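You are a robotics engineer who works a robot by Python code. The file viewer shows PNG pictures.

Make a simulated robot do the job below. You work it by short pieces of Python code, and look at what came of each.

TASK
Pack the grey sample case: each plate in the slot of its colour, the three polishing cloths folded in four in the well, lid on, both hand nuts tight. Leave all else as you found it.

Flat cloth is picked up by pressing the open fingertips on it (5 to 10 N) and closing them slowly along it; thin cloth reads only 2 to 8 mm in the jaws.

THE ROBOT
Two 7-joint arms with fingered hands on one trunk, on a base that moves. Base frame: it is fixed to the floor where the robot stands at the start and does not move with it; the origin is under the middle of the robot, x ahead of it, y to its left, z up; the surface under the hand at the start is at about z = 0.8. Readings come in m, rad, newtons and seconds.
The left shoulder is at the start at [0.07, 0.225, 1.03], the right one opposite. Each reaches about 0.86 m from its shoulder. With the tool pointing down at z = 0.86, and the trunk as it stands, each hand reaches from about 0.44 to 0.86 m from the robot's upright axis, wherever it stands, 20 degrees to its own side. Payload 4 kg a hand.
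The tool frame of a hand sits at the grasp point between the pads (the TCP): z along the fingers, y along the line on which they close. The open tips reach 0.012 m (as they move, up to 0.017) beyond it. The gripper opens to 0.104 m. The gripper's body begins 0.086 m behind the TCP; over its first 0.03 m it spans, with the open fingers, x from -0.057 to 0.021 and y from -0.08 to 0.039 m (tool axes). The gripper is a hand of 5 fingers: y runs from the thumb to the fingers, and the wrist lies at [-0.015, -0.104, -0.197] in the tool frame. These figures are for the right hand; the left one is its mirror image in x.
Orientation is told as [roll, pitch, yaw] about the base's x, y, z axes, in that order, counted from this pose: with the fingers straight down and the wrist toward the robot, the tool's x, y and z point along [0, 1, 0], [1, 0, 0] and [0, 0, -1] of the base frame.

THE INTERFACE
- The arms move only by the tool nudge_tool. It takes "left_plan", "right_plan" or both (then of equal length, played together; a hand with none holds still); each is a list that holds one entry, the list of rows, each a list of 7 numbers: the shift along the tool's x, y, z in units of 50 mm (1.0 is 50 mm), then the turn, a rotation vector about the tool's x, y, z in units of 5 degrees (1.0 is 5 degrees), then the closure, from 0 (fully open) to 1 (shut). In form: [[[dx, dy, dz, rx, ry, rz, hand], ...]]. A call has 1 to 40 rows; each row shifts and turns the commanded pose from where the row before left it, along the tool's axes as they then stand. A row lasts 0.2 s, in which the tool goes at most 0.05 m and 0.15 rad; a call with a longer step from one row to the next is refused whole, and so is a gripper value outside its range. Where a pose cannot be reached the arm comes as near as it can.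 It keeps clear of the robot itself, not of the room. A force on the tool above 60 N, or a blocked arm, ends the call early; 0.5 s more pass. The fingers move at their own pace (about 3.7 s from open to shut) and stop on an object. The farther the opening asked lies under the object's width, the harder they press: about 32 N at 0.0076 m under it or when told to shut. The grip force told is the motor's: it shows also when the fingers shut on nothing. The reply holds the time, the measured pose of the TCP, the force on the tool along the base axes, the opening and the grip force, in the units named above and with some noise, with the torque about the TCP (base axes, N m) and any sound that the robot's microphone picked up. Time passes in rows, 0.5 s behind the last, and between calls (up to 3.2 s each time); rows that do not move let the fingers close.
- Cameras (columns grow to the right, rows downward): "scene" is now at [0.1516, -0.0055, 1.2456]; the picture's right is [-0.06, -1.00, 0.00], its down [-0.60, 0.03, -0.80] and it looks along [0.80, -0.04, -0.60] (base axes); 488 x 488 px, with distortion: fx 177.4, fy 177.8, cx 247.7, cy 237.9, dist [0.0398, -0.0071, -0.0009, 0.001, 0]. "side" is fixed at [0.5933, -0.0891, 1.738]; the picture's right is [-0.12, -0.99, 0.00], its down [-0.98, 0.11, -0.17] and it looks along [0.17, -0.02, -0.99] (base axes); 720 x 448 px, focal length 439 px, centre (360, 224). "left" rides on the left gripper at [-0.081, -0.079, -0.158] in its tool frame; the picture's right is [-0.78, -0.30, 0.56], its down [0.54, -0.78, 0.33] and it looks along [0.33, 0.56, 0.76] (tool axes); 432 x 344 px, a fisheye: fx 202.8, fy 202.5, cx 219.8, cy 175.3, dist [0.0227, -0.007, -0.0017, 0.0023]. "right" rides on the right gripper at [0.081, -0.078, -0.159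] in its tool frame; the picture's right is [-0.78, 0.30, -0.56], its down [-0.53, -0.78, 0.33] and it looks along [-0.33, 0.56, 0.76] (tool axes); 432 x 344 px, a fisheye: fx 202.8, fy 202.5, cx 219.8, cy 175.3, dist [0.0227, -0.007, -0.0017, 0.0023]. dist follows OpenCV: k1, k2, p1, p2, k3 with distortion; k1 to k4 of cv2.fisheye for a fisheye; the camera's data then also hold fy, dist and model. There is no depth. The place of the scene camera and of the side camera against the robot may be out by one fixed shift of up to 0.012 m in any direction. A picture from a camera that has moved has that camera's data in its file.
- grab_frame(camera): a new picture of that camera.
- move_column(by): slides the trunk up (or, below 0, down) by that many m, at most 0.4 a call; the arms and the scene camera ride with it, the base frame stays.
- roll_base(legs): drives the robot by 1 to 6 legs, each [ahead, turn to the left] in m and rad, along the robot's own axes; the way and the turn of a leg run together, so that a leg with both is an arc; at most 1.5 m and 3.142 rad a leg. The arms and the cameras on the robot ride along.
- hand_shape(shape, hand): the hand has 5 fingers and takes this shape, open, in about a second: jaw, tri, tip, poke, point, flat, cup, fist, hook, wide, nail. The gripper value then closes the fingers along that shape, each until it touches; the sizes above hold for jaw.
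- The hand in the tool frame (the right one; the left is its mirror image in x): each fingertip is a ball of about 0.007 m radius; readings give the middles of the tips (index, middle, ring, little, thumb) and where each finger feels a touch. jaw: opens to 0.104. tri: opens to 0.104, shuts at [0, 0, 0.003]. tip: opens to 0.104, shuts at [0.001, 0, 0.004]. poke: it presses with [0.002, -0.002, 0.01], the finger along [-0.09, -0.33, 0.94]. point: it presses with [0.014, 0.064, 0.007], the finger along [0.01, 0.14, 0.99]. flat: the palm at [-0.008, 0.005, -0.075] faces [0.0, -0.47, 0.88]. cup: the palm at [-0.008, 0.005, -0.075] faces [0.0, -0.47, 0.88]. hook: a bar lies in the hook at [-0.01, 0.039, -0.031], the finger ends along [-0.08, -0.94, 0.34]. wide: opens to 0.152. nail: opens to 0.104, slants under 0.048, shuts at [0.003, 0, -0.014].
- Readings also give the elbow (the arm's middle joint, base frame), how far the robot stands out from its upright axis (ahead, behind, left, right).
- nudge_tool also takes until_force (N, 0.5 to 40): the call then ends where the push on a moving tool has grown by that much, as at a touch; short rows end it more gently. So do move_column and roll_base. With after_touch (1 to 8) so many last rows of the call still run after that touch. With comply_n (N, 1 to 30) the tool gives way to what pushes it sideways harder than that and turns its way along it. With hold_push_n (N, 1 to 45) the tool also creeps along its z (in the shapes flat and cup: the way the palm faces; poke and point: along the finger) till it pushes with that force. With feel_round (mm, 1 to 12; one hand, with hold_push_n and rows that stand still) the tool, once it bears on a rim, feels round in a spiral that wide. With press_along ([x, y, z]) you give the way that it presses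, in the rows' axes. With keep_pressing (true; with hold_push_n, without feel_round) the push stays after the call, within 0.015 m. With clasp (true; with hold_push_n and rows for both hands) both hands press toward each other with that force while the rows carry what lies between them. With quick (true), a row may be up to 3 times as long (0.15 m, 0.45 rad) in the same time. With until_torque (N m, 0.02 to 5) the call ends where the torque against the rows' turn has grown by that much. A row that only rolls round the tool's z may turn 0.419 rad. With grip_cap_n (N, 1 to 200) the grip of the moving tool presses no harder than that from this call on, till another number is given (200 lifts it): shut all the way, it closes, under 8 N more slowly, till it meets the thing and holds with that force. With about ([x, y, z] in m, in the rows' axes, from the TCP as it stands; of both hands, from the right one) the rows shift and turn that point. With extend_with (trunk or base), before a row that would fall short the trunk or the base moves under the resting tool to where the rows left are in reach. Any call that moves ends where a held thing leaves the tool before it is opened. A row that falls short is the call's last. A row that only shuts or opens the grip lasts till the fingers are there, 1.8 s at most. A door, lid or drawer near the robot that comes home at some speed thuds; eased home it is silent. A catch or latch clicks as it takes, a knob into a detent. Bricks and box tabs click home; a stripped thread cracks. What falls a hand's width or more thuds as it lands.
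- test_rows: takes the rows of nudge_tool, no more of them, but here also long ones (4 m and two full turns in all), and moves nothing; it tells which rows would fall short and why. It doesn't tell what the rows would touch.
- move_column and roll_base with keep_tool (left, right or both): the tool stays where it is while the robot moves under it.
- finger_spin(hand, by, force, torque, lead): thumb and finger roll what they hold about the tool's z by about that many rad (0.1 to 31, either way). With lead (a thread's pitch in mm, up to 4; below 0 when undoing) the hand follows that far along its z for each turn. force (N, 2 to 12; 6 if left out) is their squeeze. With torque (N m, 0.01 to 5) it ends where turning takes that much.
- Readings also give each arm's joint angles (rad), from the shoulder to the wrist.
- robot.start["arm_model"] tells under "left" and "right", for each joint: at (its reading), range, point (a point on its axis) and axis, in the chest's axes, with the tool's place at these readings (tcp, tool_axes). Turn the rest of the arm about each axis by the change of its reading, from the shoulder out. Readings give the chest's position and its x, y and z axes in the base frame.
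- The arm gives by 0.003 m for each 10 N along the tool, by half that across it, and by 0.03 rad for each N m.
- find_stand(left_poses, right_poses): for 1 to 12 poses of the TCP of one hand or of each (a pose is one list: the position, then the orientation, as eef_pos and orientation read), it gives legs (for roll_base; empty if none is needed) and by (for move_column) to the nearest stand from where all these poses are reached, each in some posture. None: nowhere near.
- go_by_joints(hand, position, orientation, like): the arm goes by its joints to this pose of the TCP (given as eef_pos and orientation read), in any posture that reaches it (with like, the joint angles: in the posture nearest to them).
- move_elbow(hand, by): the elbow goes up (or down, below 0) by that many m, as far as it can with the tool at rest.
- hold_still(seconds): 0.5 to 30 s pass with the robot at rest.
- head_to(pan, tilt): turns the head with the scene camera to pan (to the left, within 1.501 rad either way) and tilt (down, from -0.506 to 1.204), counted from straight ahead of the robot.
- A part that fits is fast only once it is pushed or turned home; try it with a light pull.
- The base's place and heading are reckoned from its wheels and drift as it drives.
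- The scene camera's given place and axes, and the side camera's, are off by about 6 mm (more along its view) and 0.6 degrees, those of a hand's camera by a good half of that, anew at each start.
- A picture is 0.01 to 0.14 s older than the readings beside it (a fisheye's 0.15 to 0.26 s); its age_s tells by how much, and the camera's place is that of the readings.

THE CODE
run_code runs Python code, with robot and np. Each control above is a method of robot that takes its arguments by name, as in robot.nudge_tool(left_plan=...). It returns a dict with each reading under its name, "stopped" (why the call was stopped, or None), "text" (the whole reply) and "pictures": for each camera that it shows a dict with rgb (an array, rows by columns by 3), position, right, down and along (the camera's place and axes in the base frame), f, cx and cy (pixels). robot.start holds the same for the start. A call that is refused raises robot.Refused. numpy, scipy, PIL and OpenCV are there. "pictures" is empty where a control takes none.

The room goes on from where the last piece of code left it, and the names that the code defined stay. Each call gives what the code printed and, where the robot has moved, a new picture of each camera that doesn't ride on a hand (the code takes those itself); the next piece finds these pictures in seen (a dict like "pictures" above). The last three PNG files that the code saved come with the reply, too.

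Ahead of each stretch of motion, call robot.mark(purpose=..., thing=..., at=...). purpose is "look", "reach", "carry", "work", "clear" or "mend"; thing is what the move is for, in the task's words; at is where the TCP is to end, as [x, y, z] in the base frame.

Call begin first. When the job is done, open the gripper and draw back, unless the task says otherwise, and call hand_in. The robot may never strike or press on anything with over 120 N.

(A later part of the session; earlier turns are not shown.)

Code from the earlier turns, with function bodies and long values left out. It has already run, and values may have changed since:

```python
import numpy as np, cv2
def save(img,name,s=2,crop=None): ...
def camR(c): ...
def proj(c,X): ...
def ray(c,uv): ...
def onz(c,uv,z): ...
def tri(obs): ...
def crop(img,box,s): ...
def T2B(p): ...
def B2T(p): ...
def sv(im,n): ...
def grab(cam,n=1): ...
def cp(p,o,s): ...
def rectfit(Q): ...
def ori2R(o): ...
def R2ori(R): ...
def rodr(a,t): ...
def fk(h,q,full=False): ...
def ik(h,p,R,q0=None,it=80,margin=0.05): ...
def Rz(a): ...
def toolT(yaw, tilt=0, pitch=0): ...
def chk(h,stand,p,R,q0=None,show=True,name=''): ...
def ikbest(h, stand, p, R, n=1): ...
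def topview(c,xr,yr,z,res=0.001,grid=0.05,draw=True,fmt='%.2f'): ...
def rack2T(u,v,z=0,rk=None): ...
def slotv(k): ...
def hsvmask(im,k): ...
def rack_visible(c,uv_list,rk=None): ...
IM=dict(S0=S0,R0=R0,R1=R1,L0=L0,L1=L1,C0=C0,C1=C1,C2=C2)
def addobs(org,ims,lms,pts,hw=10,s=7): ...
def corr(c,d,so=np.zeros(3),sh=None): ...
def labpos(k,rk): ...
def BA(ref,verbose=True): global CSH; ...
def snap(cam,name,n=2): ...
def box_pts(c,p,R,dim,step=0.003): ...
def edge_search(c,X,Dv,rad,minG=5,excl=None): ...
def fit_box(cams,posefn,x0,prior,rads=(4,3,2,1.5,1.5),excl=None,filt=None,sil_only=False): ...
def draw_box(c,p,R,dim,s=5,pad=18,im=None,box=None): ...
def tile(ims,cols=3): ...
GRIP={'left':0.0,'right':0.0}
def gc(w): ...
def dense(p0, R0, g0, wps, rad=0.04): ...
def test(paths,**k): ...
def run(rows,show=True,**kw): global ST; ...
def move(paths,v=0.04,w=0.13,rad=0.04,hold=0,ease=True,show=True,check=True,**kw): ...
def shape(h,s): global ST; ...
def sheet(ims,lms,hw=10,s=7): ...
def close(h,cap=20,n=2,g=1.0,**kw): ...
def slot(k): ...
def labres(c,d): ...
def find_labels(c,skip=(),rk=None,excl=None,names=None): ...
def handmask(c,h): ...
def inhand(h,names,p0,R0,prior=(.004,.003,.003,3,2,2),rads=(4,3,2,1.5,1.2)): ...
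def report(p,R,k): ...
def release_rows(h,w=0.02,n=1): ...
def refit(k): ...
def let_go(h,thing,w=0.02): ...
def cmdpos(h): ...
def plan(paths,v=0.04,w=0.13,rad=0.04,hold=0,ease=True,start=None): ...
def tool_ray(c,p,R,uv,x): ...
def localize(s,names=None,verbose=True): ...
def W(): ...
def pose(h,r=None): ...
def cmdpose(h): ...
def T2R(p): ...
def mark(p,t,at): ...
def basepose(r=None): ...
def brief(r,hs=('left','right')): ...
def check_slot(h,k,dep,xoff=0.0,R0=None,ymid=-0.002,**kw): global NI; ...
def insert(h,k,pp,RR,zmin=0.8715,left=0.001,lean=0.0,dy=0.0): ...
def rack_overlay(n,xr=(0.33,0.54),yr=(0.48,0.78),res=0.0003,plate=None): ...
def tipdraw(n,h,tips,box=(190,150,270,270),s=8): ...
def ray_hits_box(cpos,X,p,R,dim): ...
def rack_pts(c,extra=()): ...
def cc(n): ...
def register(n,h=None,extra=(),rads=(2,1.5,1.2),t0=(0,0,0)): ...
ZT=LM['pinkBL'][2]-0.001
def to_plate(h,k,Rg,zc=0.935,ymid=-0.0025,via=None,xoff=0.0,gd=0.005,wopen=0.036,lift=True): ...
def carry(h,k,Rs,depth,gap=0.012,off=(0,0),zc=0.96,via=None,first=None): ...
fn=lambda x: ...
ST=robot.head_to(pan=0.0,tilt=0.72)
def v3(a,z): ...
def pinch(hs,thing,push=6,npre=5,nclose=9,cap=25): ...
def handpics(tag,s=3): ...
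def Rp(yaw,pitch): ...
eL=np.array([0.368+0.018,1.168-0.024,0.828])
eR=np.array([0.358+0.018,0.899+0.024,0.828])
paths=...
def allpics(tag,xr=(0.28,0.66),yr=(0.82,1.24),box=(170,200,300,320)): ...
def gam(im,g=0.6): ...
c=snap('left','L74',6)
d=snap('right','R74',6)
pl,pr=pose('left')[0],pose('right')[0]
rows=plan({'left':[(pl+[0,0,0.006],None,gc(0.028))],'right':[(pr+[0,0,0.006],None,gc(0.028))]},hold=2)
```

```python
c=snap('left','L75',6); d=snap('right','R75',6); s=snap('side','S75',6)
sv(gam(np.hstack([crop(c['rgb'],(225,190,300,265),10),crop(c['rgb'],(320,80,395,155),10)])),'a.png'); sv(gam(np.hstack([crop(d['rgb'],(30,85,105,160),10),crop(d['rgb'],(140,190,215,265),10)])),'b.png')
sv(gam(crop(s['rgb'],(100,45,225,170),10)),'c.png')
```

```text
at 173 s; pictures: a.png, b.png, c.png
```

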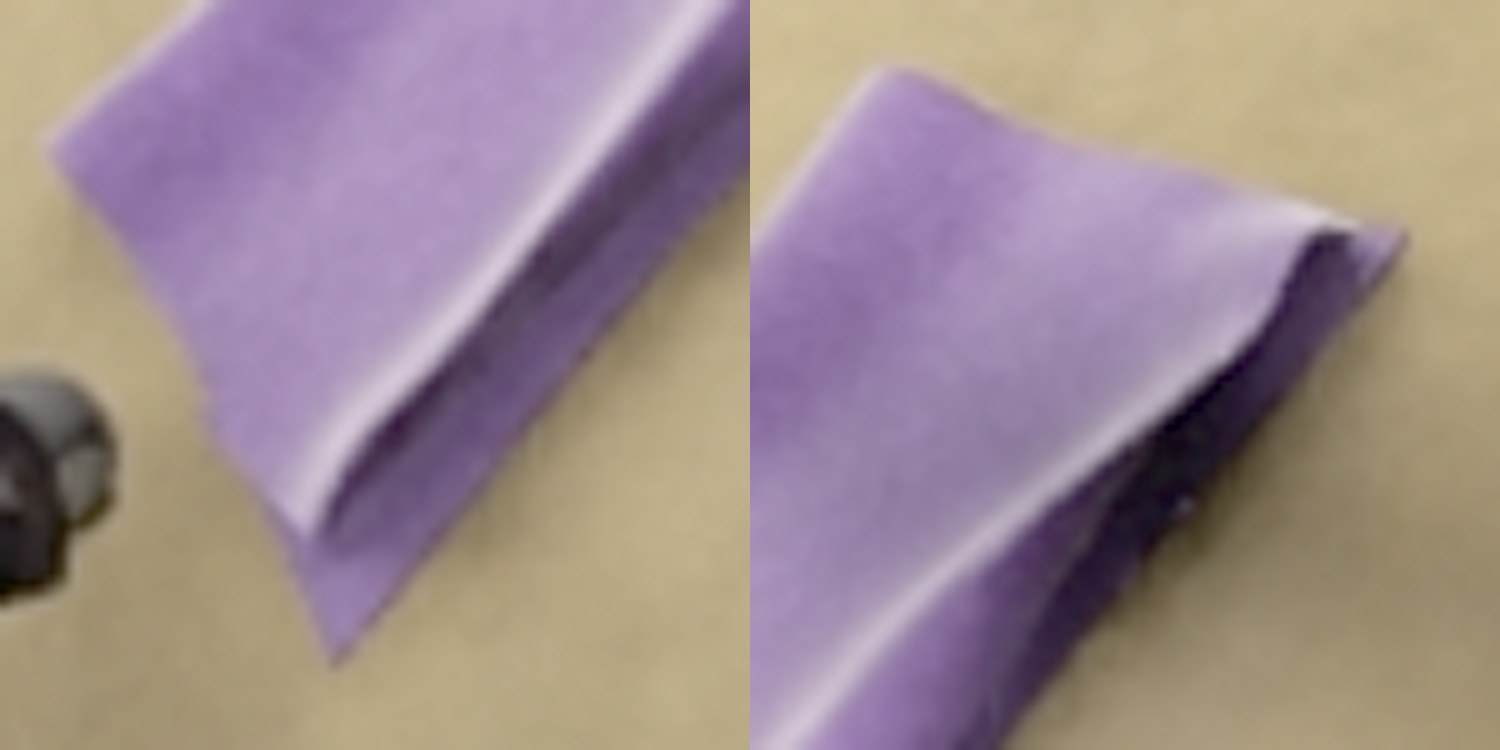

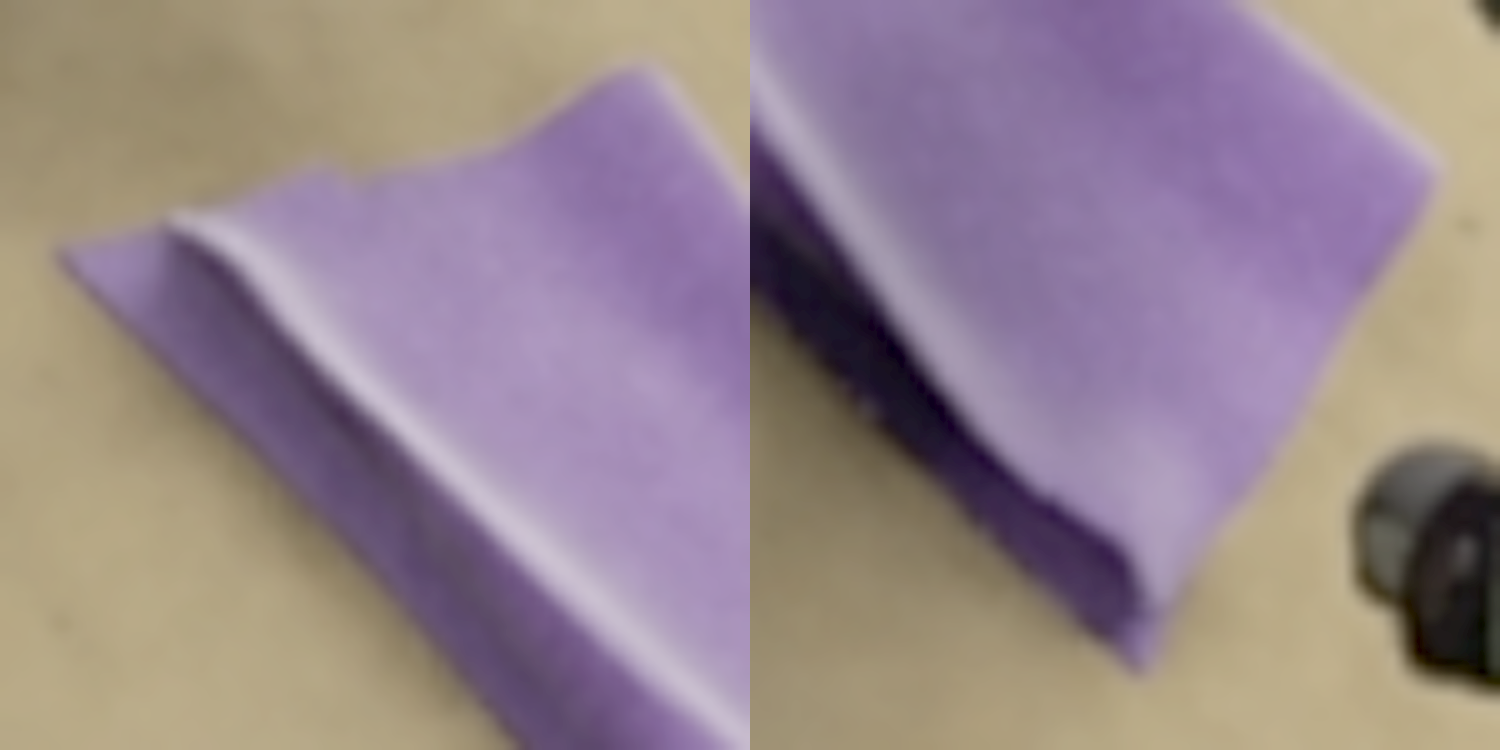

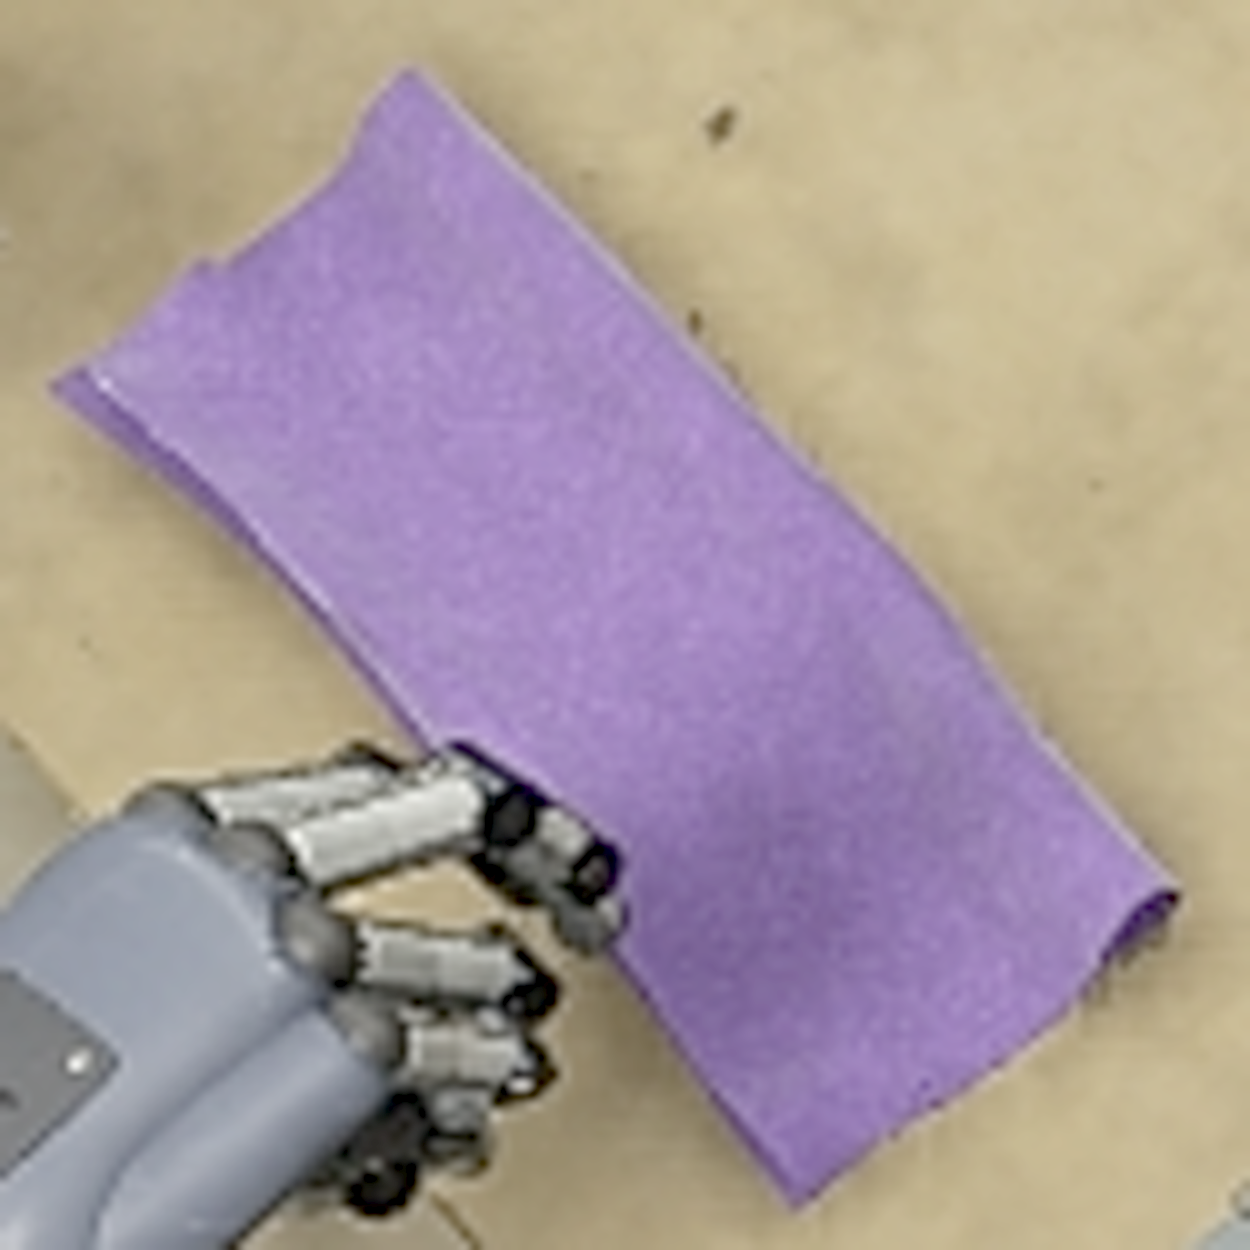

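```python
g=np.array([0.381,1.03,0.8195]); Rg=toolT(-2,0,-1.4)
paths={'left':[([0.42,1.21,0.93],toolT(-15,0,-10)),([0.47,1.25,0.93],toolT(-15,0,-1.4)),(None,)],'right':[([0.37,0.96,0.90],toolT(6,0,-15)),(g+[0,0,0.05],Rg),(g,Rg)]}
if test(paths):
    mark('mend','purple polishing cloth',g); rows=plan(paths); n=len(rows['right']); rows['right']+=[[0,0,0,0,0,0,1.0]]*2; rows['left']+=[[0,0,0,0,0,0,GRIP['left']]]*2; run(rows,grip_cap_n=25)
    c=snap('right','R76',2); save(c['rgb'],'r.png',3)
```

```text
8 rows; every row is in reach
t 176.7 stopped: None base [-0.1441  0.9784  1.1449] chest z 1.1024
left T [0.4698 1.2504 0.9299] oriT [  0.1  -1.3 -15.2] F_T [-1.4  0.5  1. ] M [-0.1  -0.14  0.22] open 0.04 grip 0.2 q [ 1.21  0.9  -1.    1.67  1.12 -1.25  0.39] elb [0.12 1.45 1.04]
right T [0.3805 1.0304 0.82  ] oriT [-0.1 -1.7 -2.1] F_T [0.7 0.7 3.5] M [ 0.1   0.2  -0.17] open 0.0 grip 21.3 q [ 1.05  0.18 -1.27  1.75  0.4  -1.72  1.34] elb [0.21 0.71 0.94]
  > left_mean force: [-0.59, 1.36, 0.79]
  > right_mean force: [1.24, -0.21, 2.33]
at 177 s; pictures: scene, side, r.png
```

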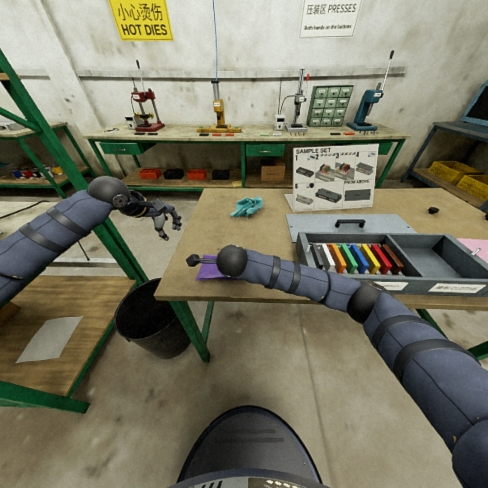

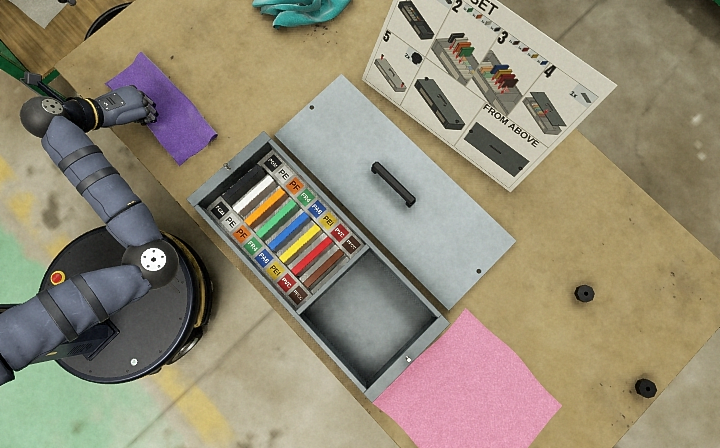

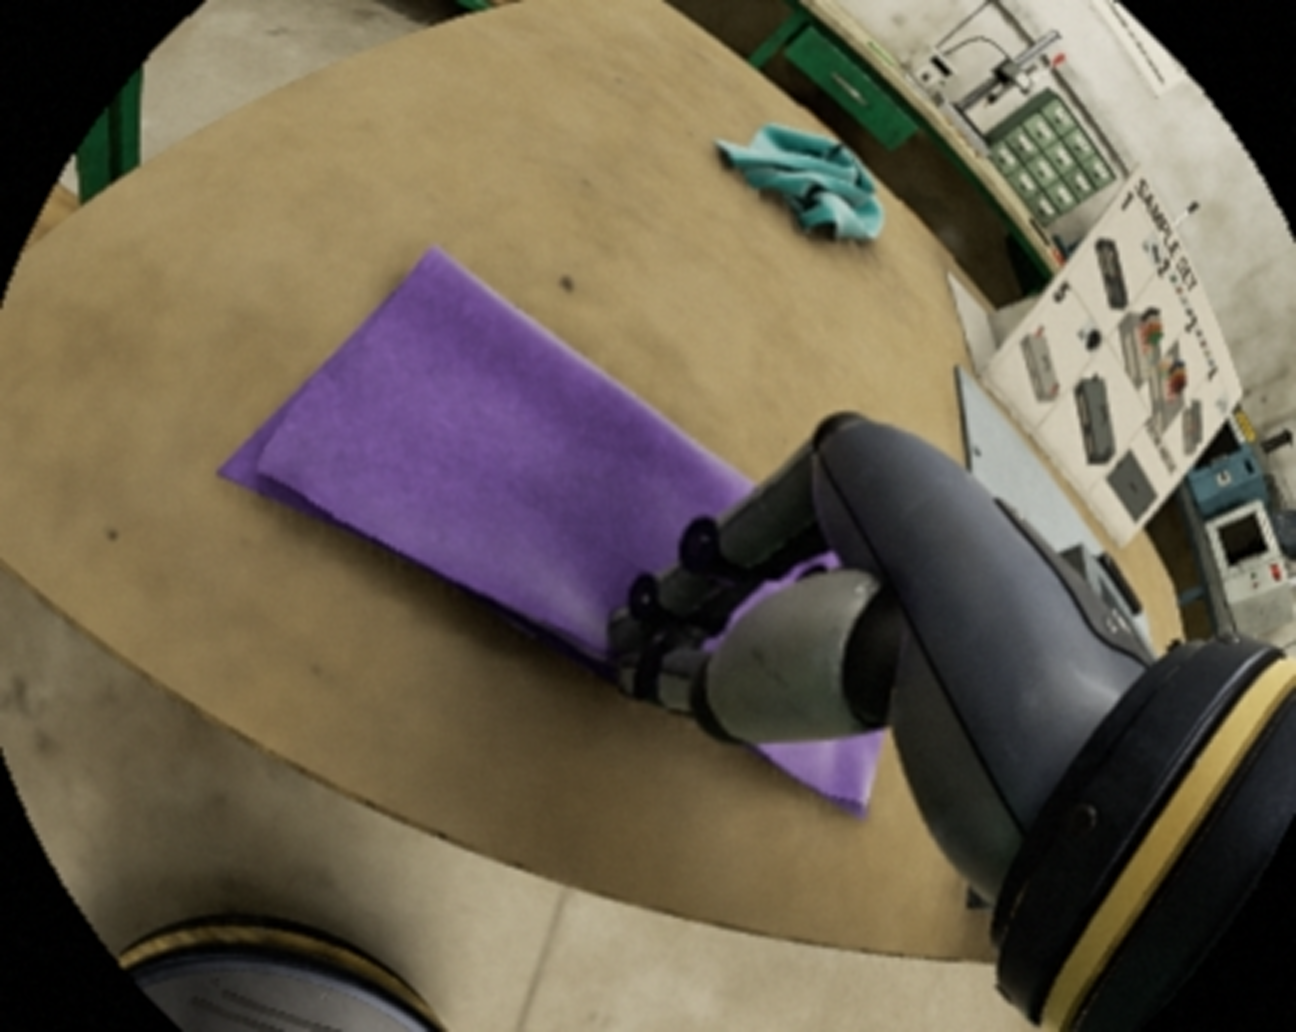

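```python
p,R=pose('right'); mark('mend','purple polishing cloth',[0.45,1.028,0.885])
move({'right':[(p+[0.008,0,0.03],R),([0.445,1.028,0.885],R)]},v=0.02,hold=1)
allpics('77')
```

```text
t 178.8 stopped: None base [-0.1441  0.9784  1.1449] chest z 1.1026
right T [0.445  1.0284 0.8853] oriT [-0.1 -1.7 -2.1] F_T [ 0.9  0.8 -0.9] M [-0.06 -0.23 -0.04] open 0.0 grip 3.2 q [ 1.2   0.13 -1.17  1.55  0.52 -1.68  1.19] elb [0.23 0.73 0.99]
at 179 s; pictures: scene, side, a.png, b.png
```

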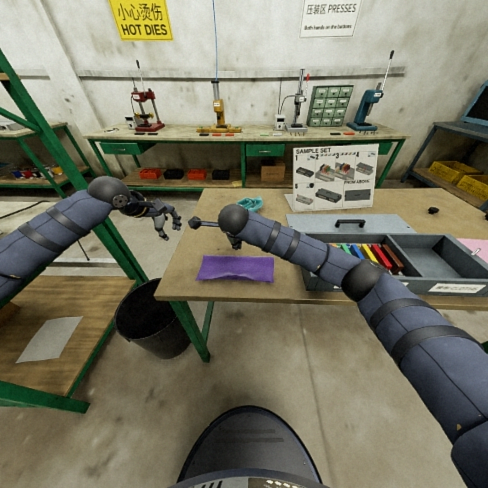

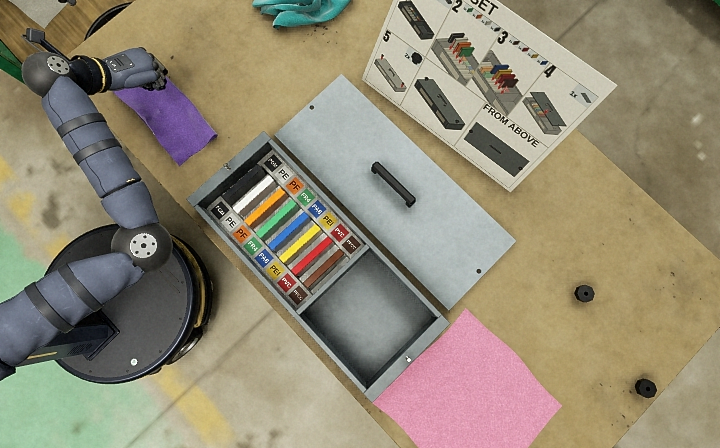

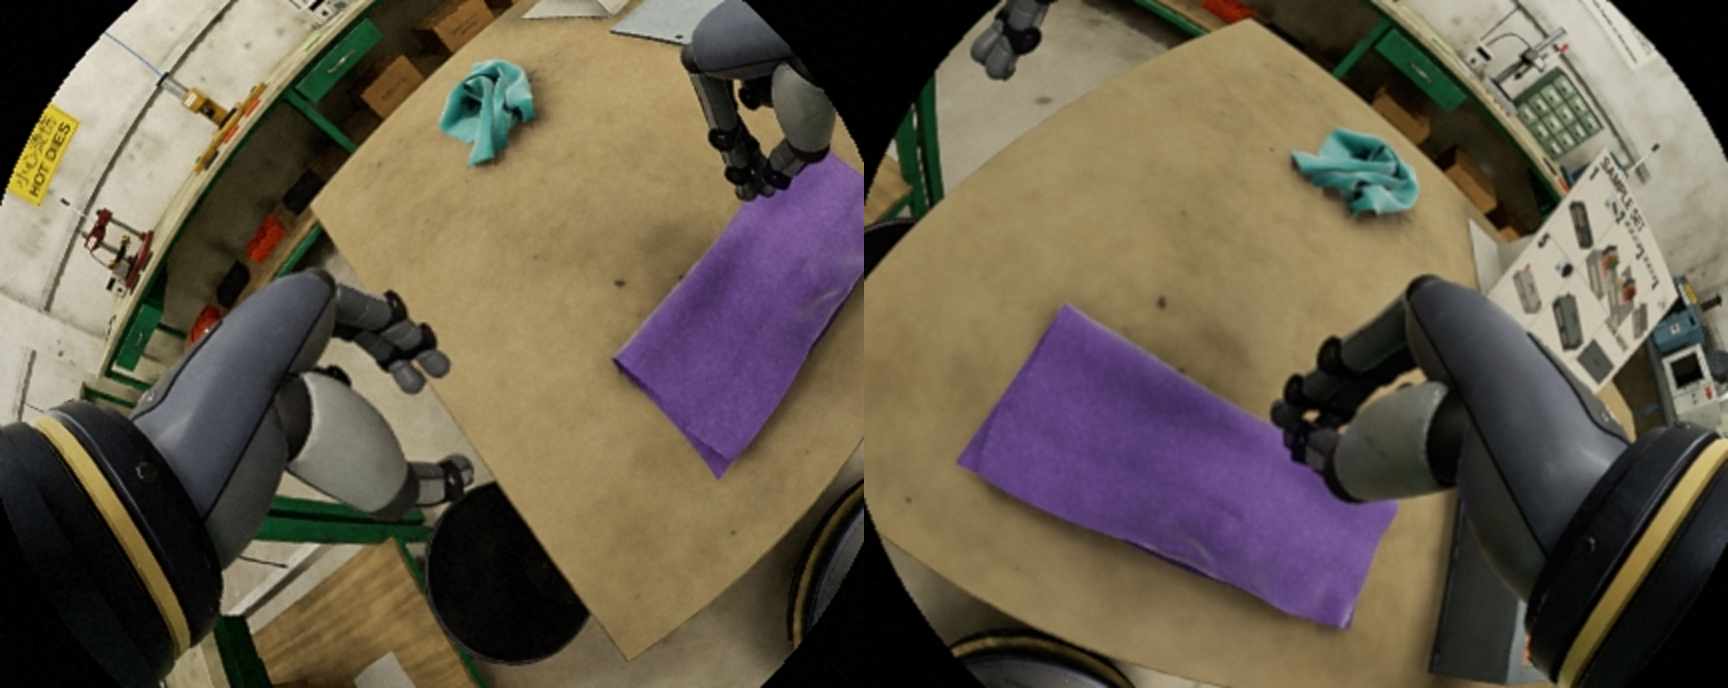

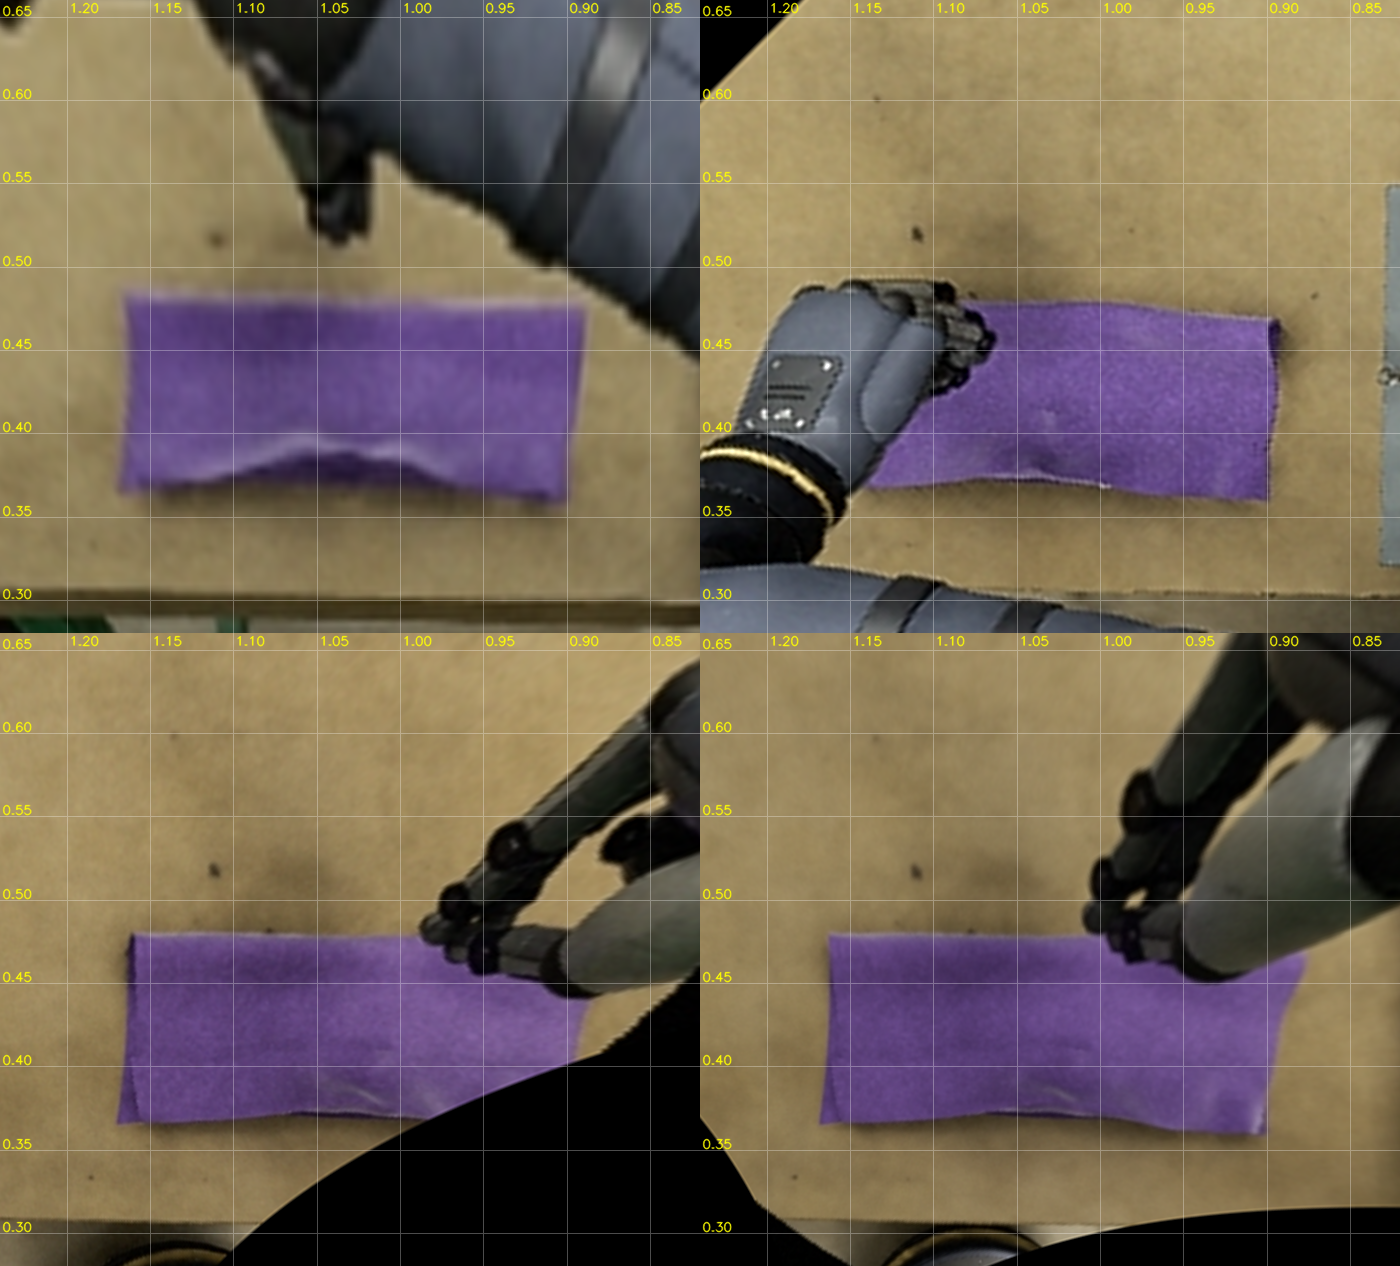

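```python
c=snap('left','L77',8); d=snap('right','R77',8)
def enh(im):
    g=im.astype(np.float32); b=cv2.GaussianBlur(g,(0,0),25); return np.clip(140+(g-b)*3.0+(b-128)*0.4,0,255).astype(np.uint8)
a=crop(c['rgb'],(295,160,395,250),9); b=crop(d['rgb'],(40,140,140,260),7)
sv(np.hstack([gam(a),enh(a)]),'a.png')
t=topview(cc('R77'),(0.34,0.50),(0.87,1.19),ZT+0.004,0.00022,draw=False); t2=topview(cc('L77'),(0.34,0.50),(0.87,1.19),ZT+0.004,0.00022,draw=False); sv(np.vstack([enh(t),enh(t2)]),'b.png')
```

```text
at 179 s; pictures: a.png, b.png
```

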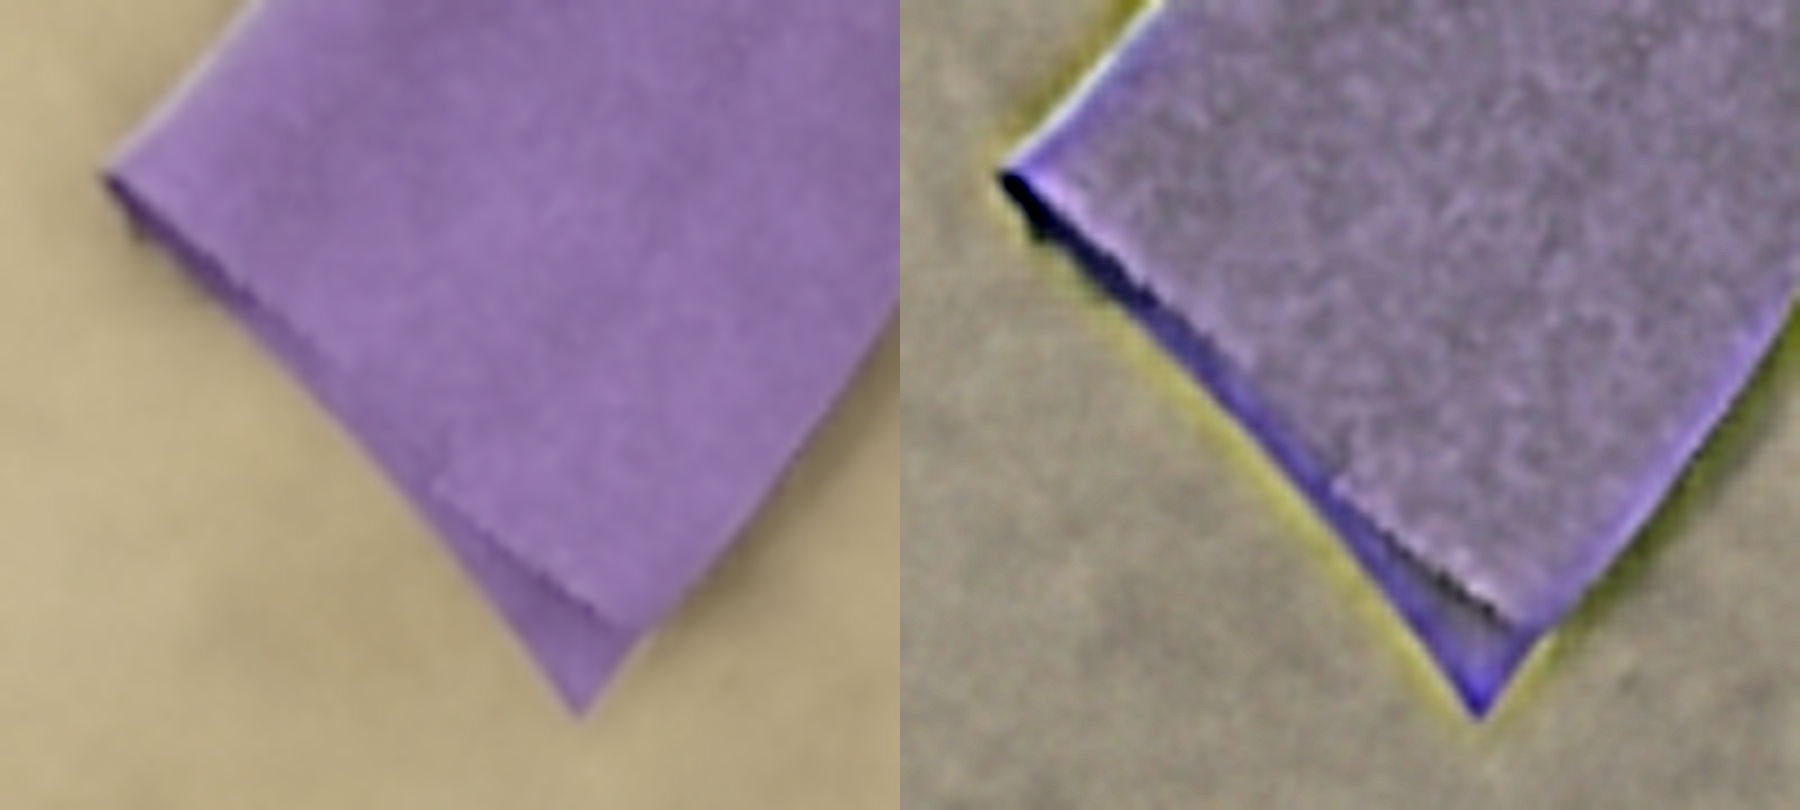

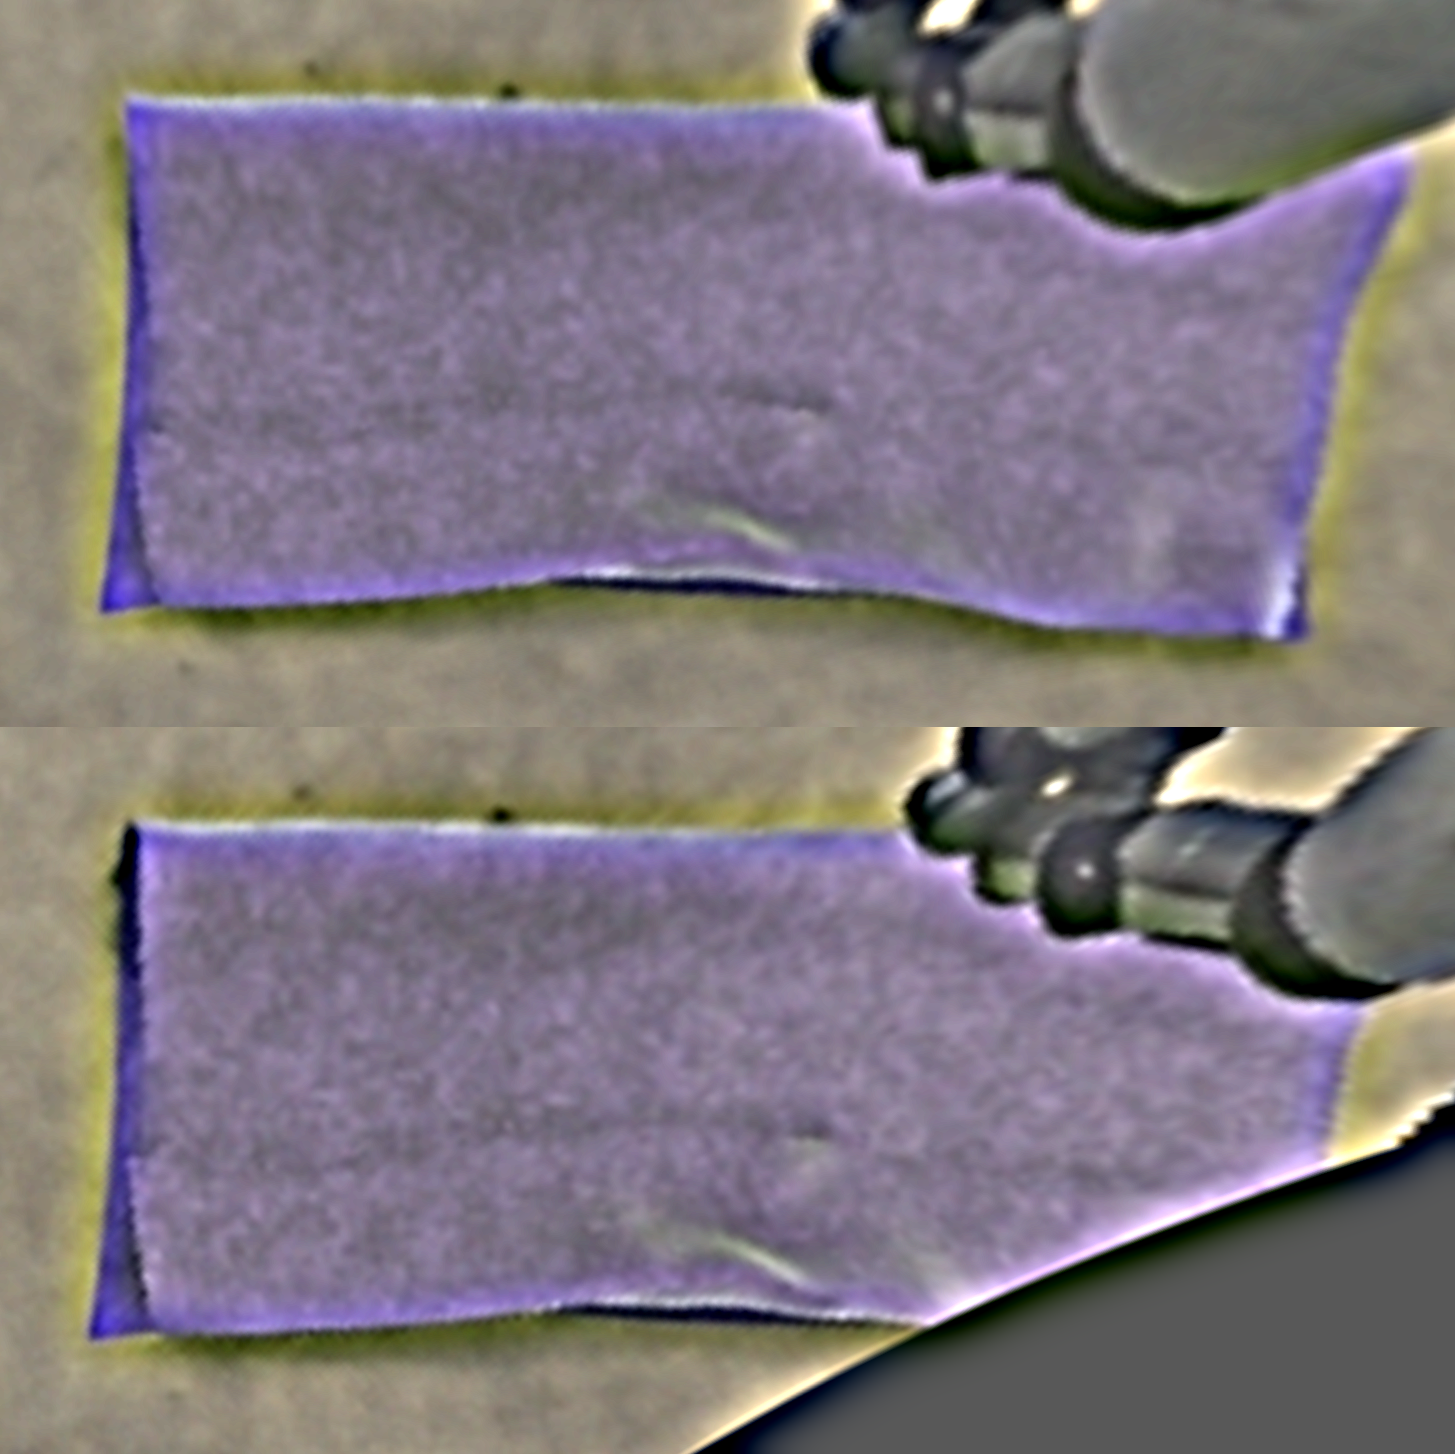

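```python
Rg=toolT(-2,0,-35); a=np.array([0.362,1.035,0.8285]); b=np.array([0.412,1.033,0.8285])
paths={'right':[([0.37,1.035,0.875],toolT(-2,0,-25),gc(0.03)),(a,Rg,gc(0.03))]}
if test(paths):
    mark('mend','purple polishing cloth',b); move(paths,v=0.025,rad=0.015,show=False)
    move({'right':[(b,Rg)]},v=0.01,hold=1)
    print(ST['right_fingertips']); allpics('78')
```

```text
7 rows; every row is in reach
t 182.4 stopped: None base [-0.1441  0.9784  1.1449] chest z 1.1015
right T [0.4116 1.0332 0.8287] oriT [ -0.1 -34.8  -1.9] F_T [ 0.4  0.6 -0.3] M [ 0.02 -0.17 -0.01] open 0.0304 grip 0.2 q [ 1.06  0.2  -1.59  1.81 -0.2  -1.66  1.6 ] elb [0.2  0.7  0.94]
[[0.0091, 0.0223, 0.0034], [-0.0091, 0.0227, 0.0037], [-0.0248, -0.0074, -0.0555], [-0.0371, -0.0081, -0.0617], [0.0, -0.0233, 0.0039]]
at 182 s; pictures: scene, side, a.png, b.png
```

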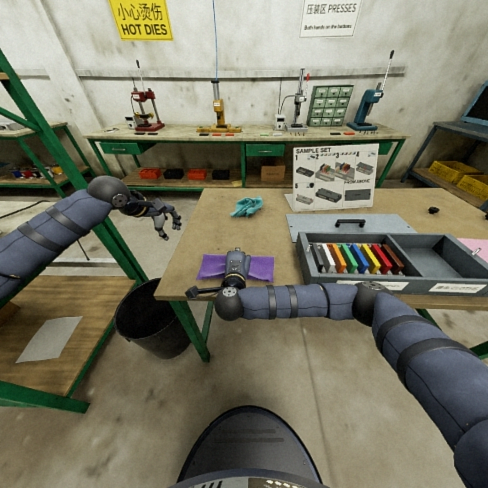

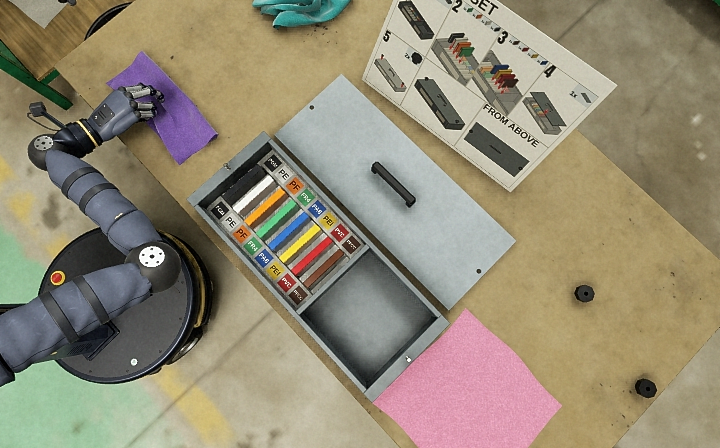

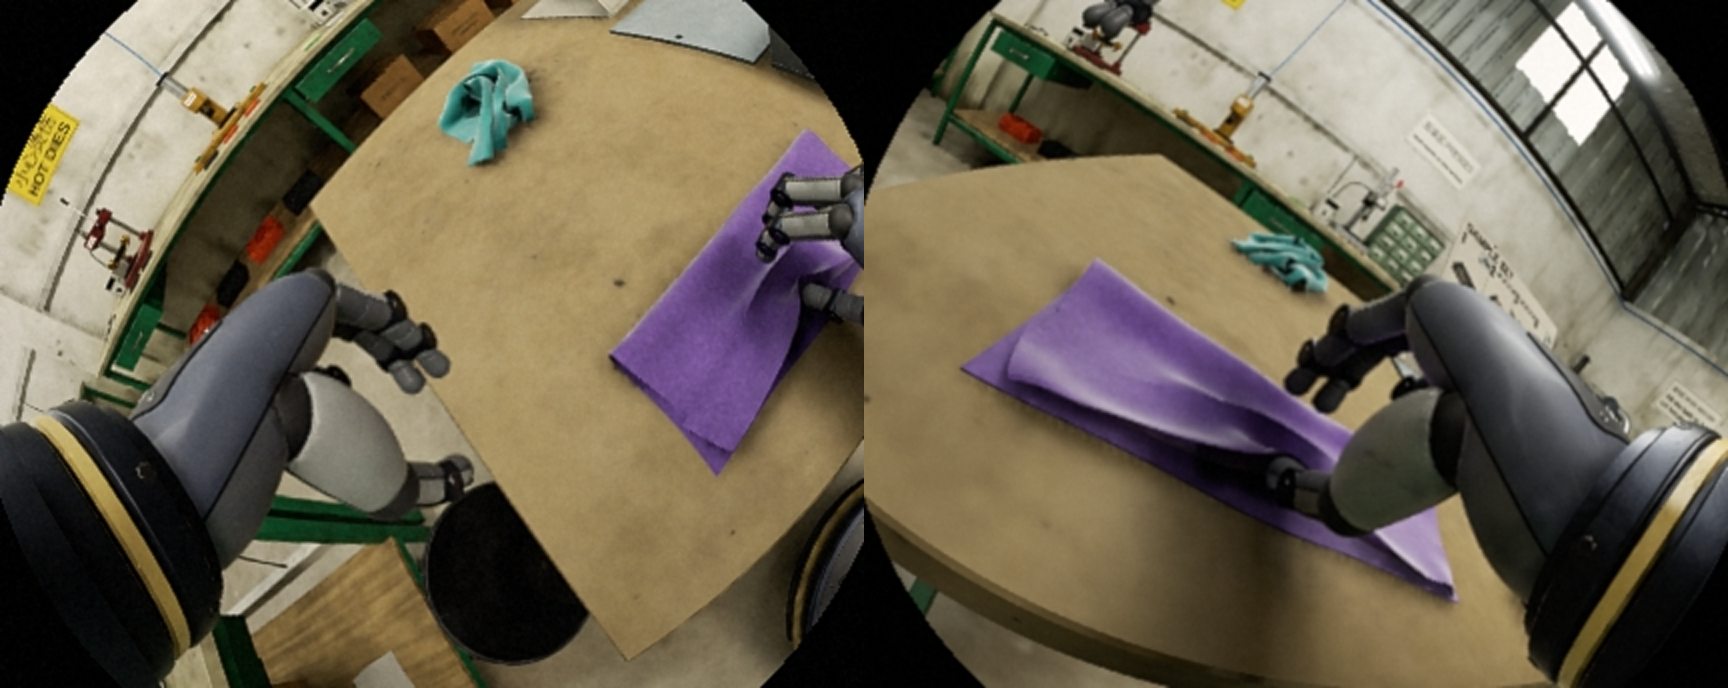

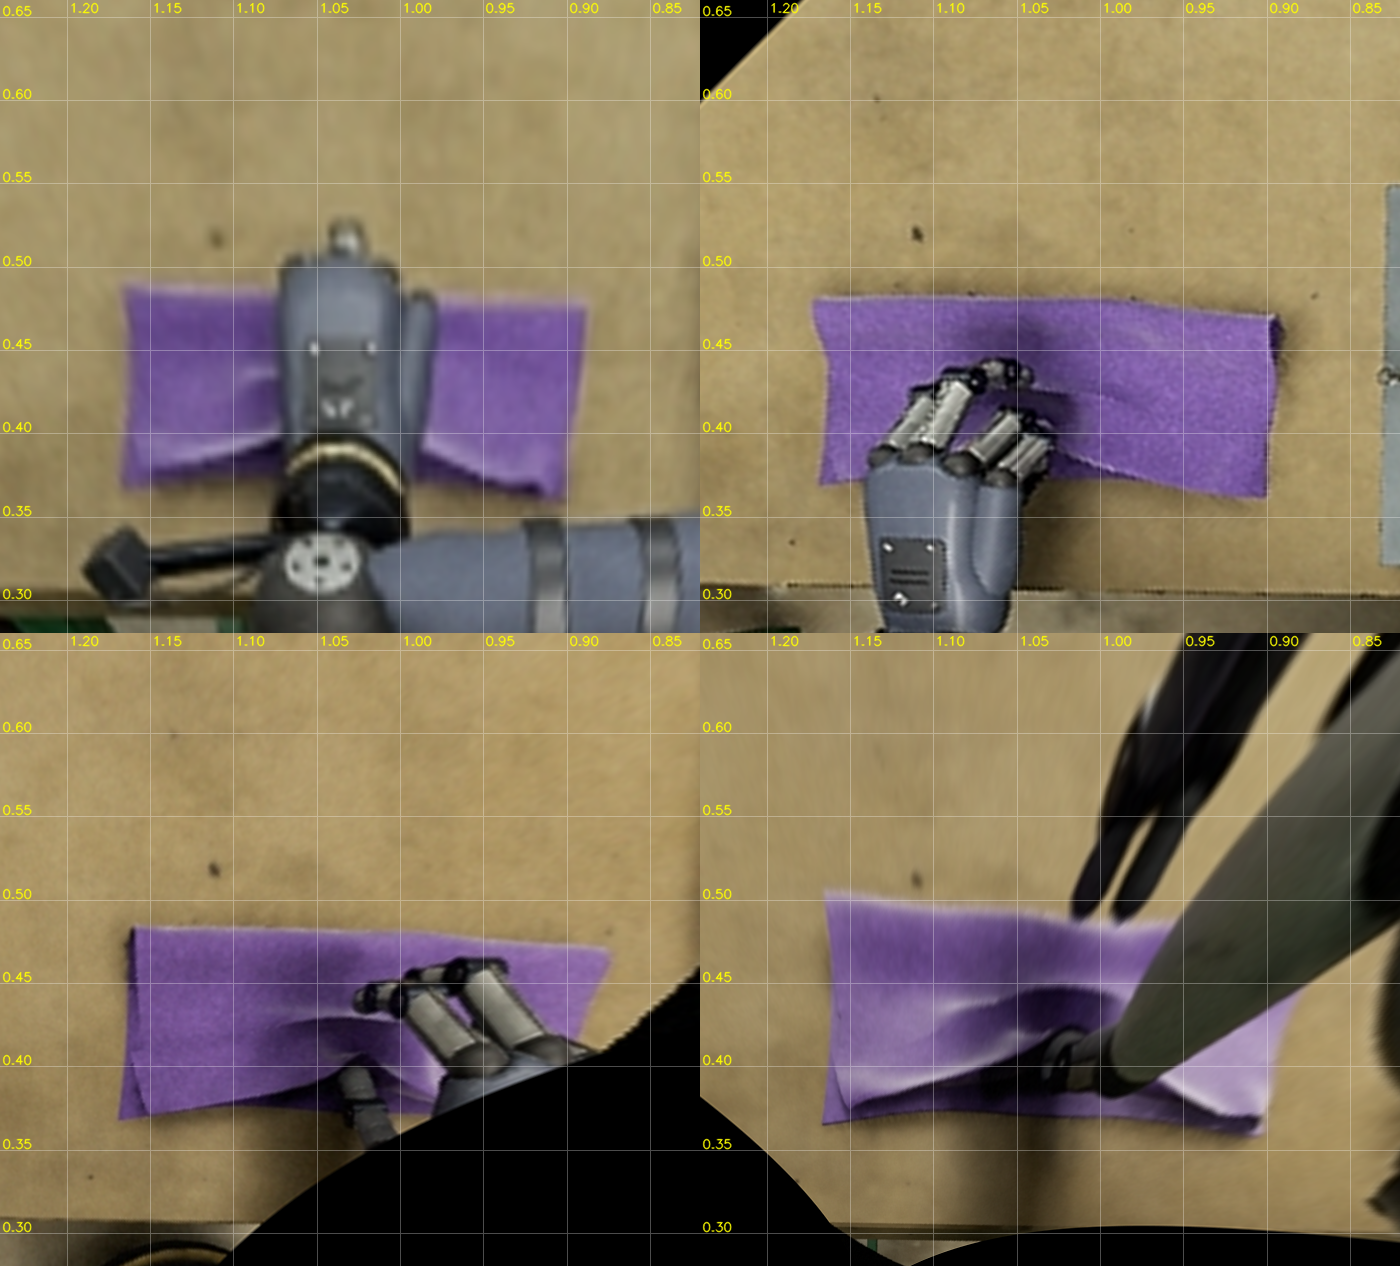

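```python
print(brief(ST))
allpics('79',(0.30,0.70),(0.80,1.28))
```

```text
t 182.4 stopped: None base [-0.1441  0.9784  1.1449] chest z 1.1015
left T [0.47   1.2505 0.9298] oriT [  0.1  -1.3 -15.2] F_T [-1.2  0.2  1. ] M [ 0.06 -0.18  0.15] open 0.04 grip 0.1 q [ 1.23  0.91 -1.02  1.67  1.13 -1.24  0.4 ] elb [0.12 1.45 1.04]
right T [0.4116 1.0332 0.8287] oriT [ -0.1 -34.8  -1.9] F_T [ 0.4  0.6 -0.3] M [ 0.02 -0.17 -0.01] open 0.0304 grip 0.2 q [ 1.06  0.2  -1.59  1.81 -0.2  -1.66  1.6 ] elb [0.2  0.7  0.94]
None
at 182 s; pictures: a.png, b.png
```

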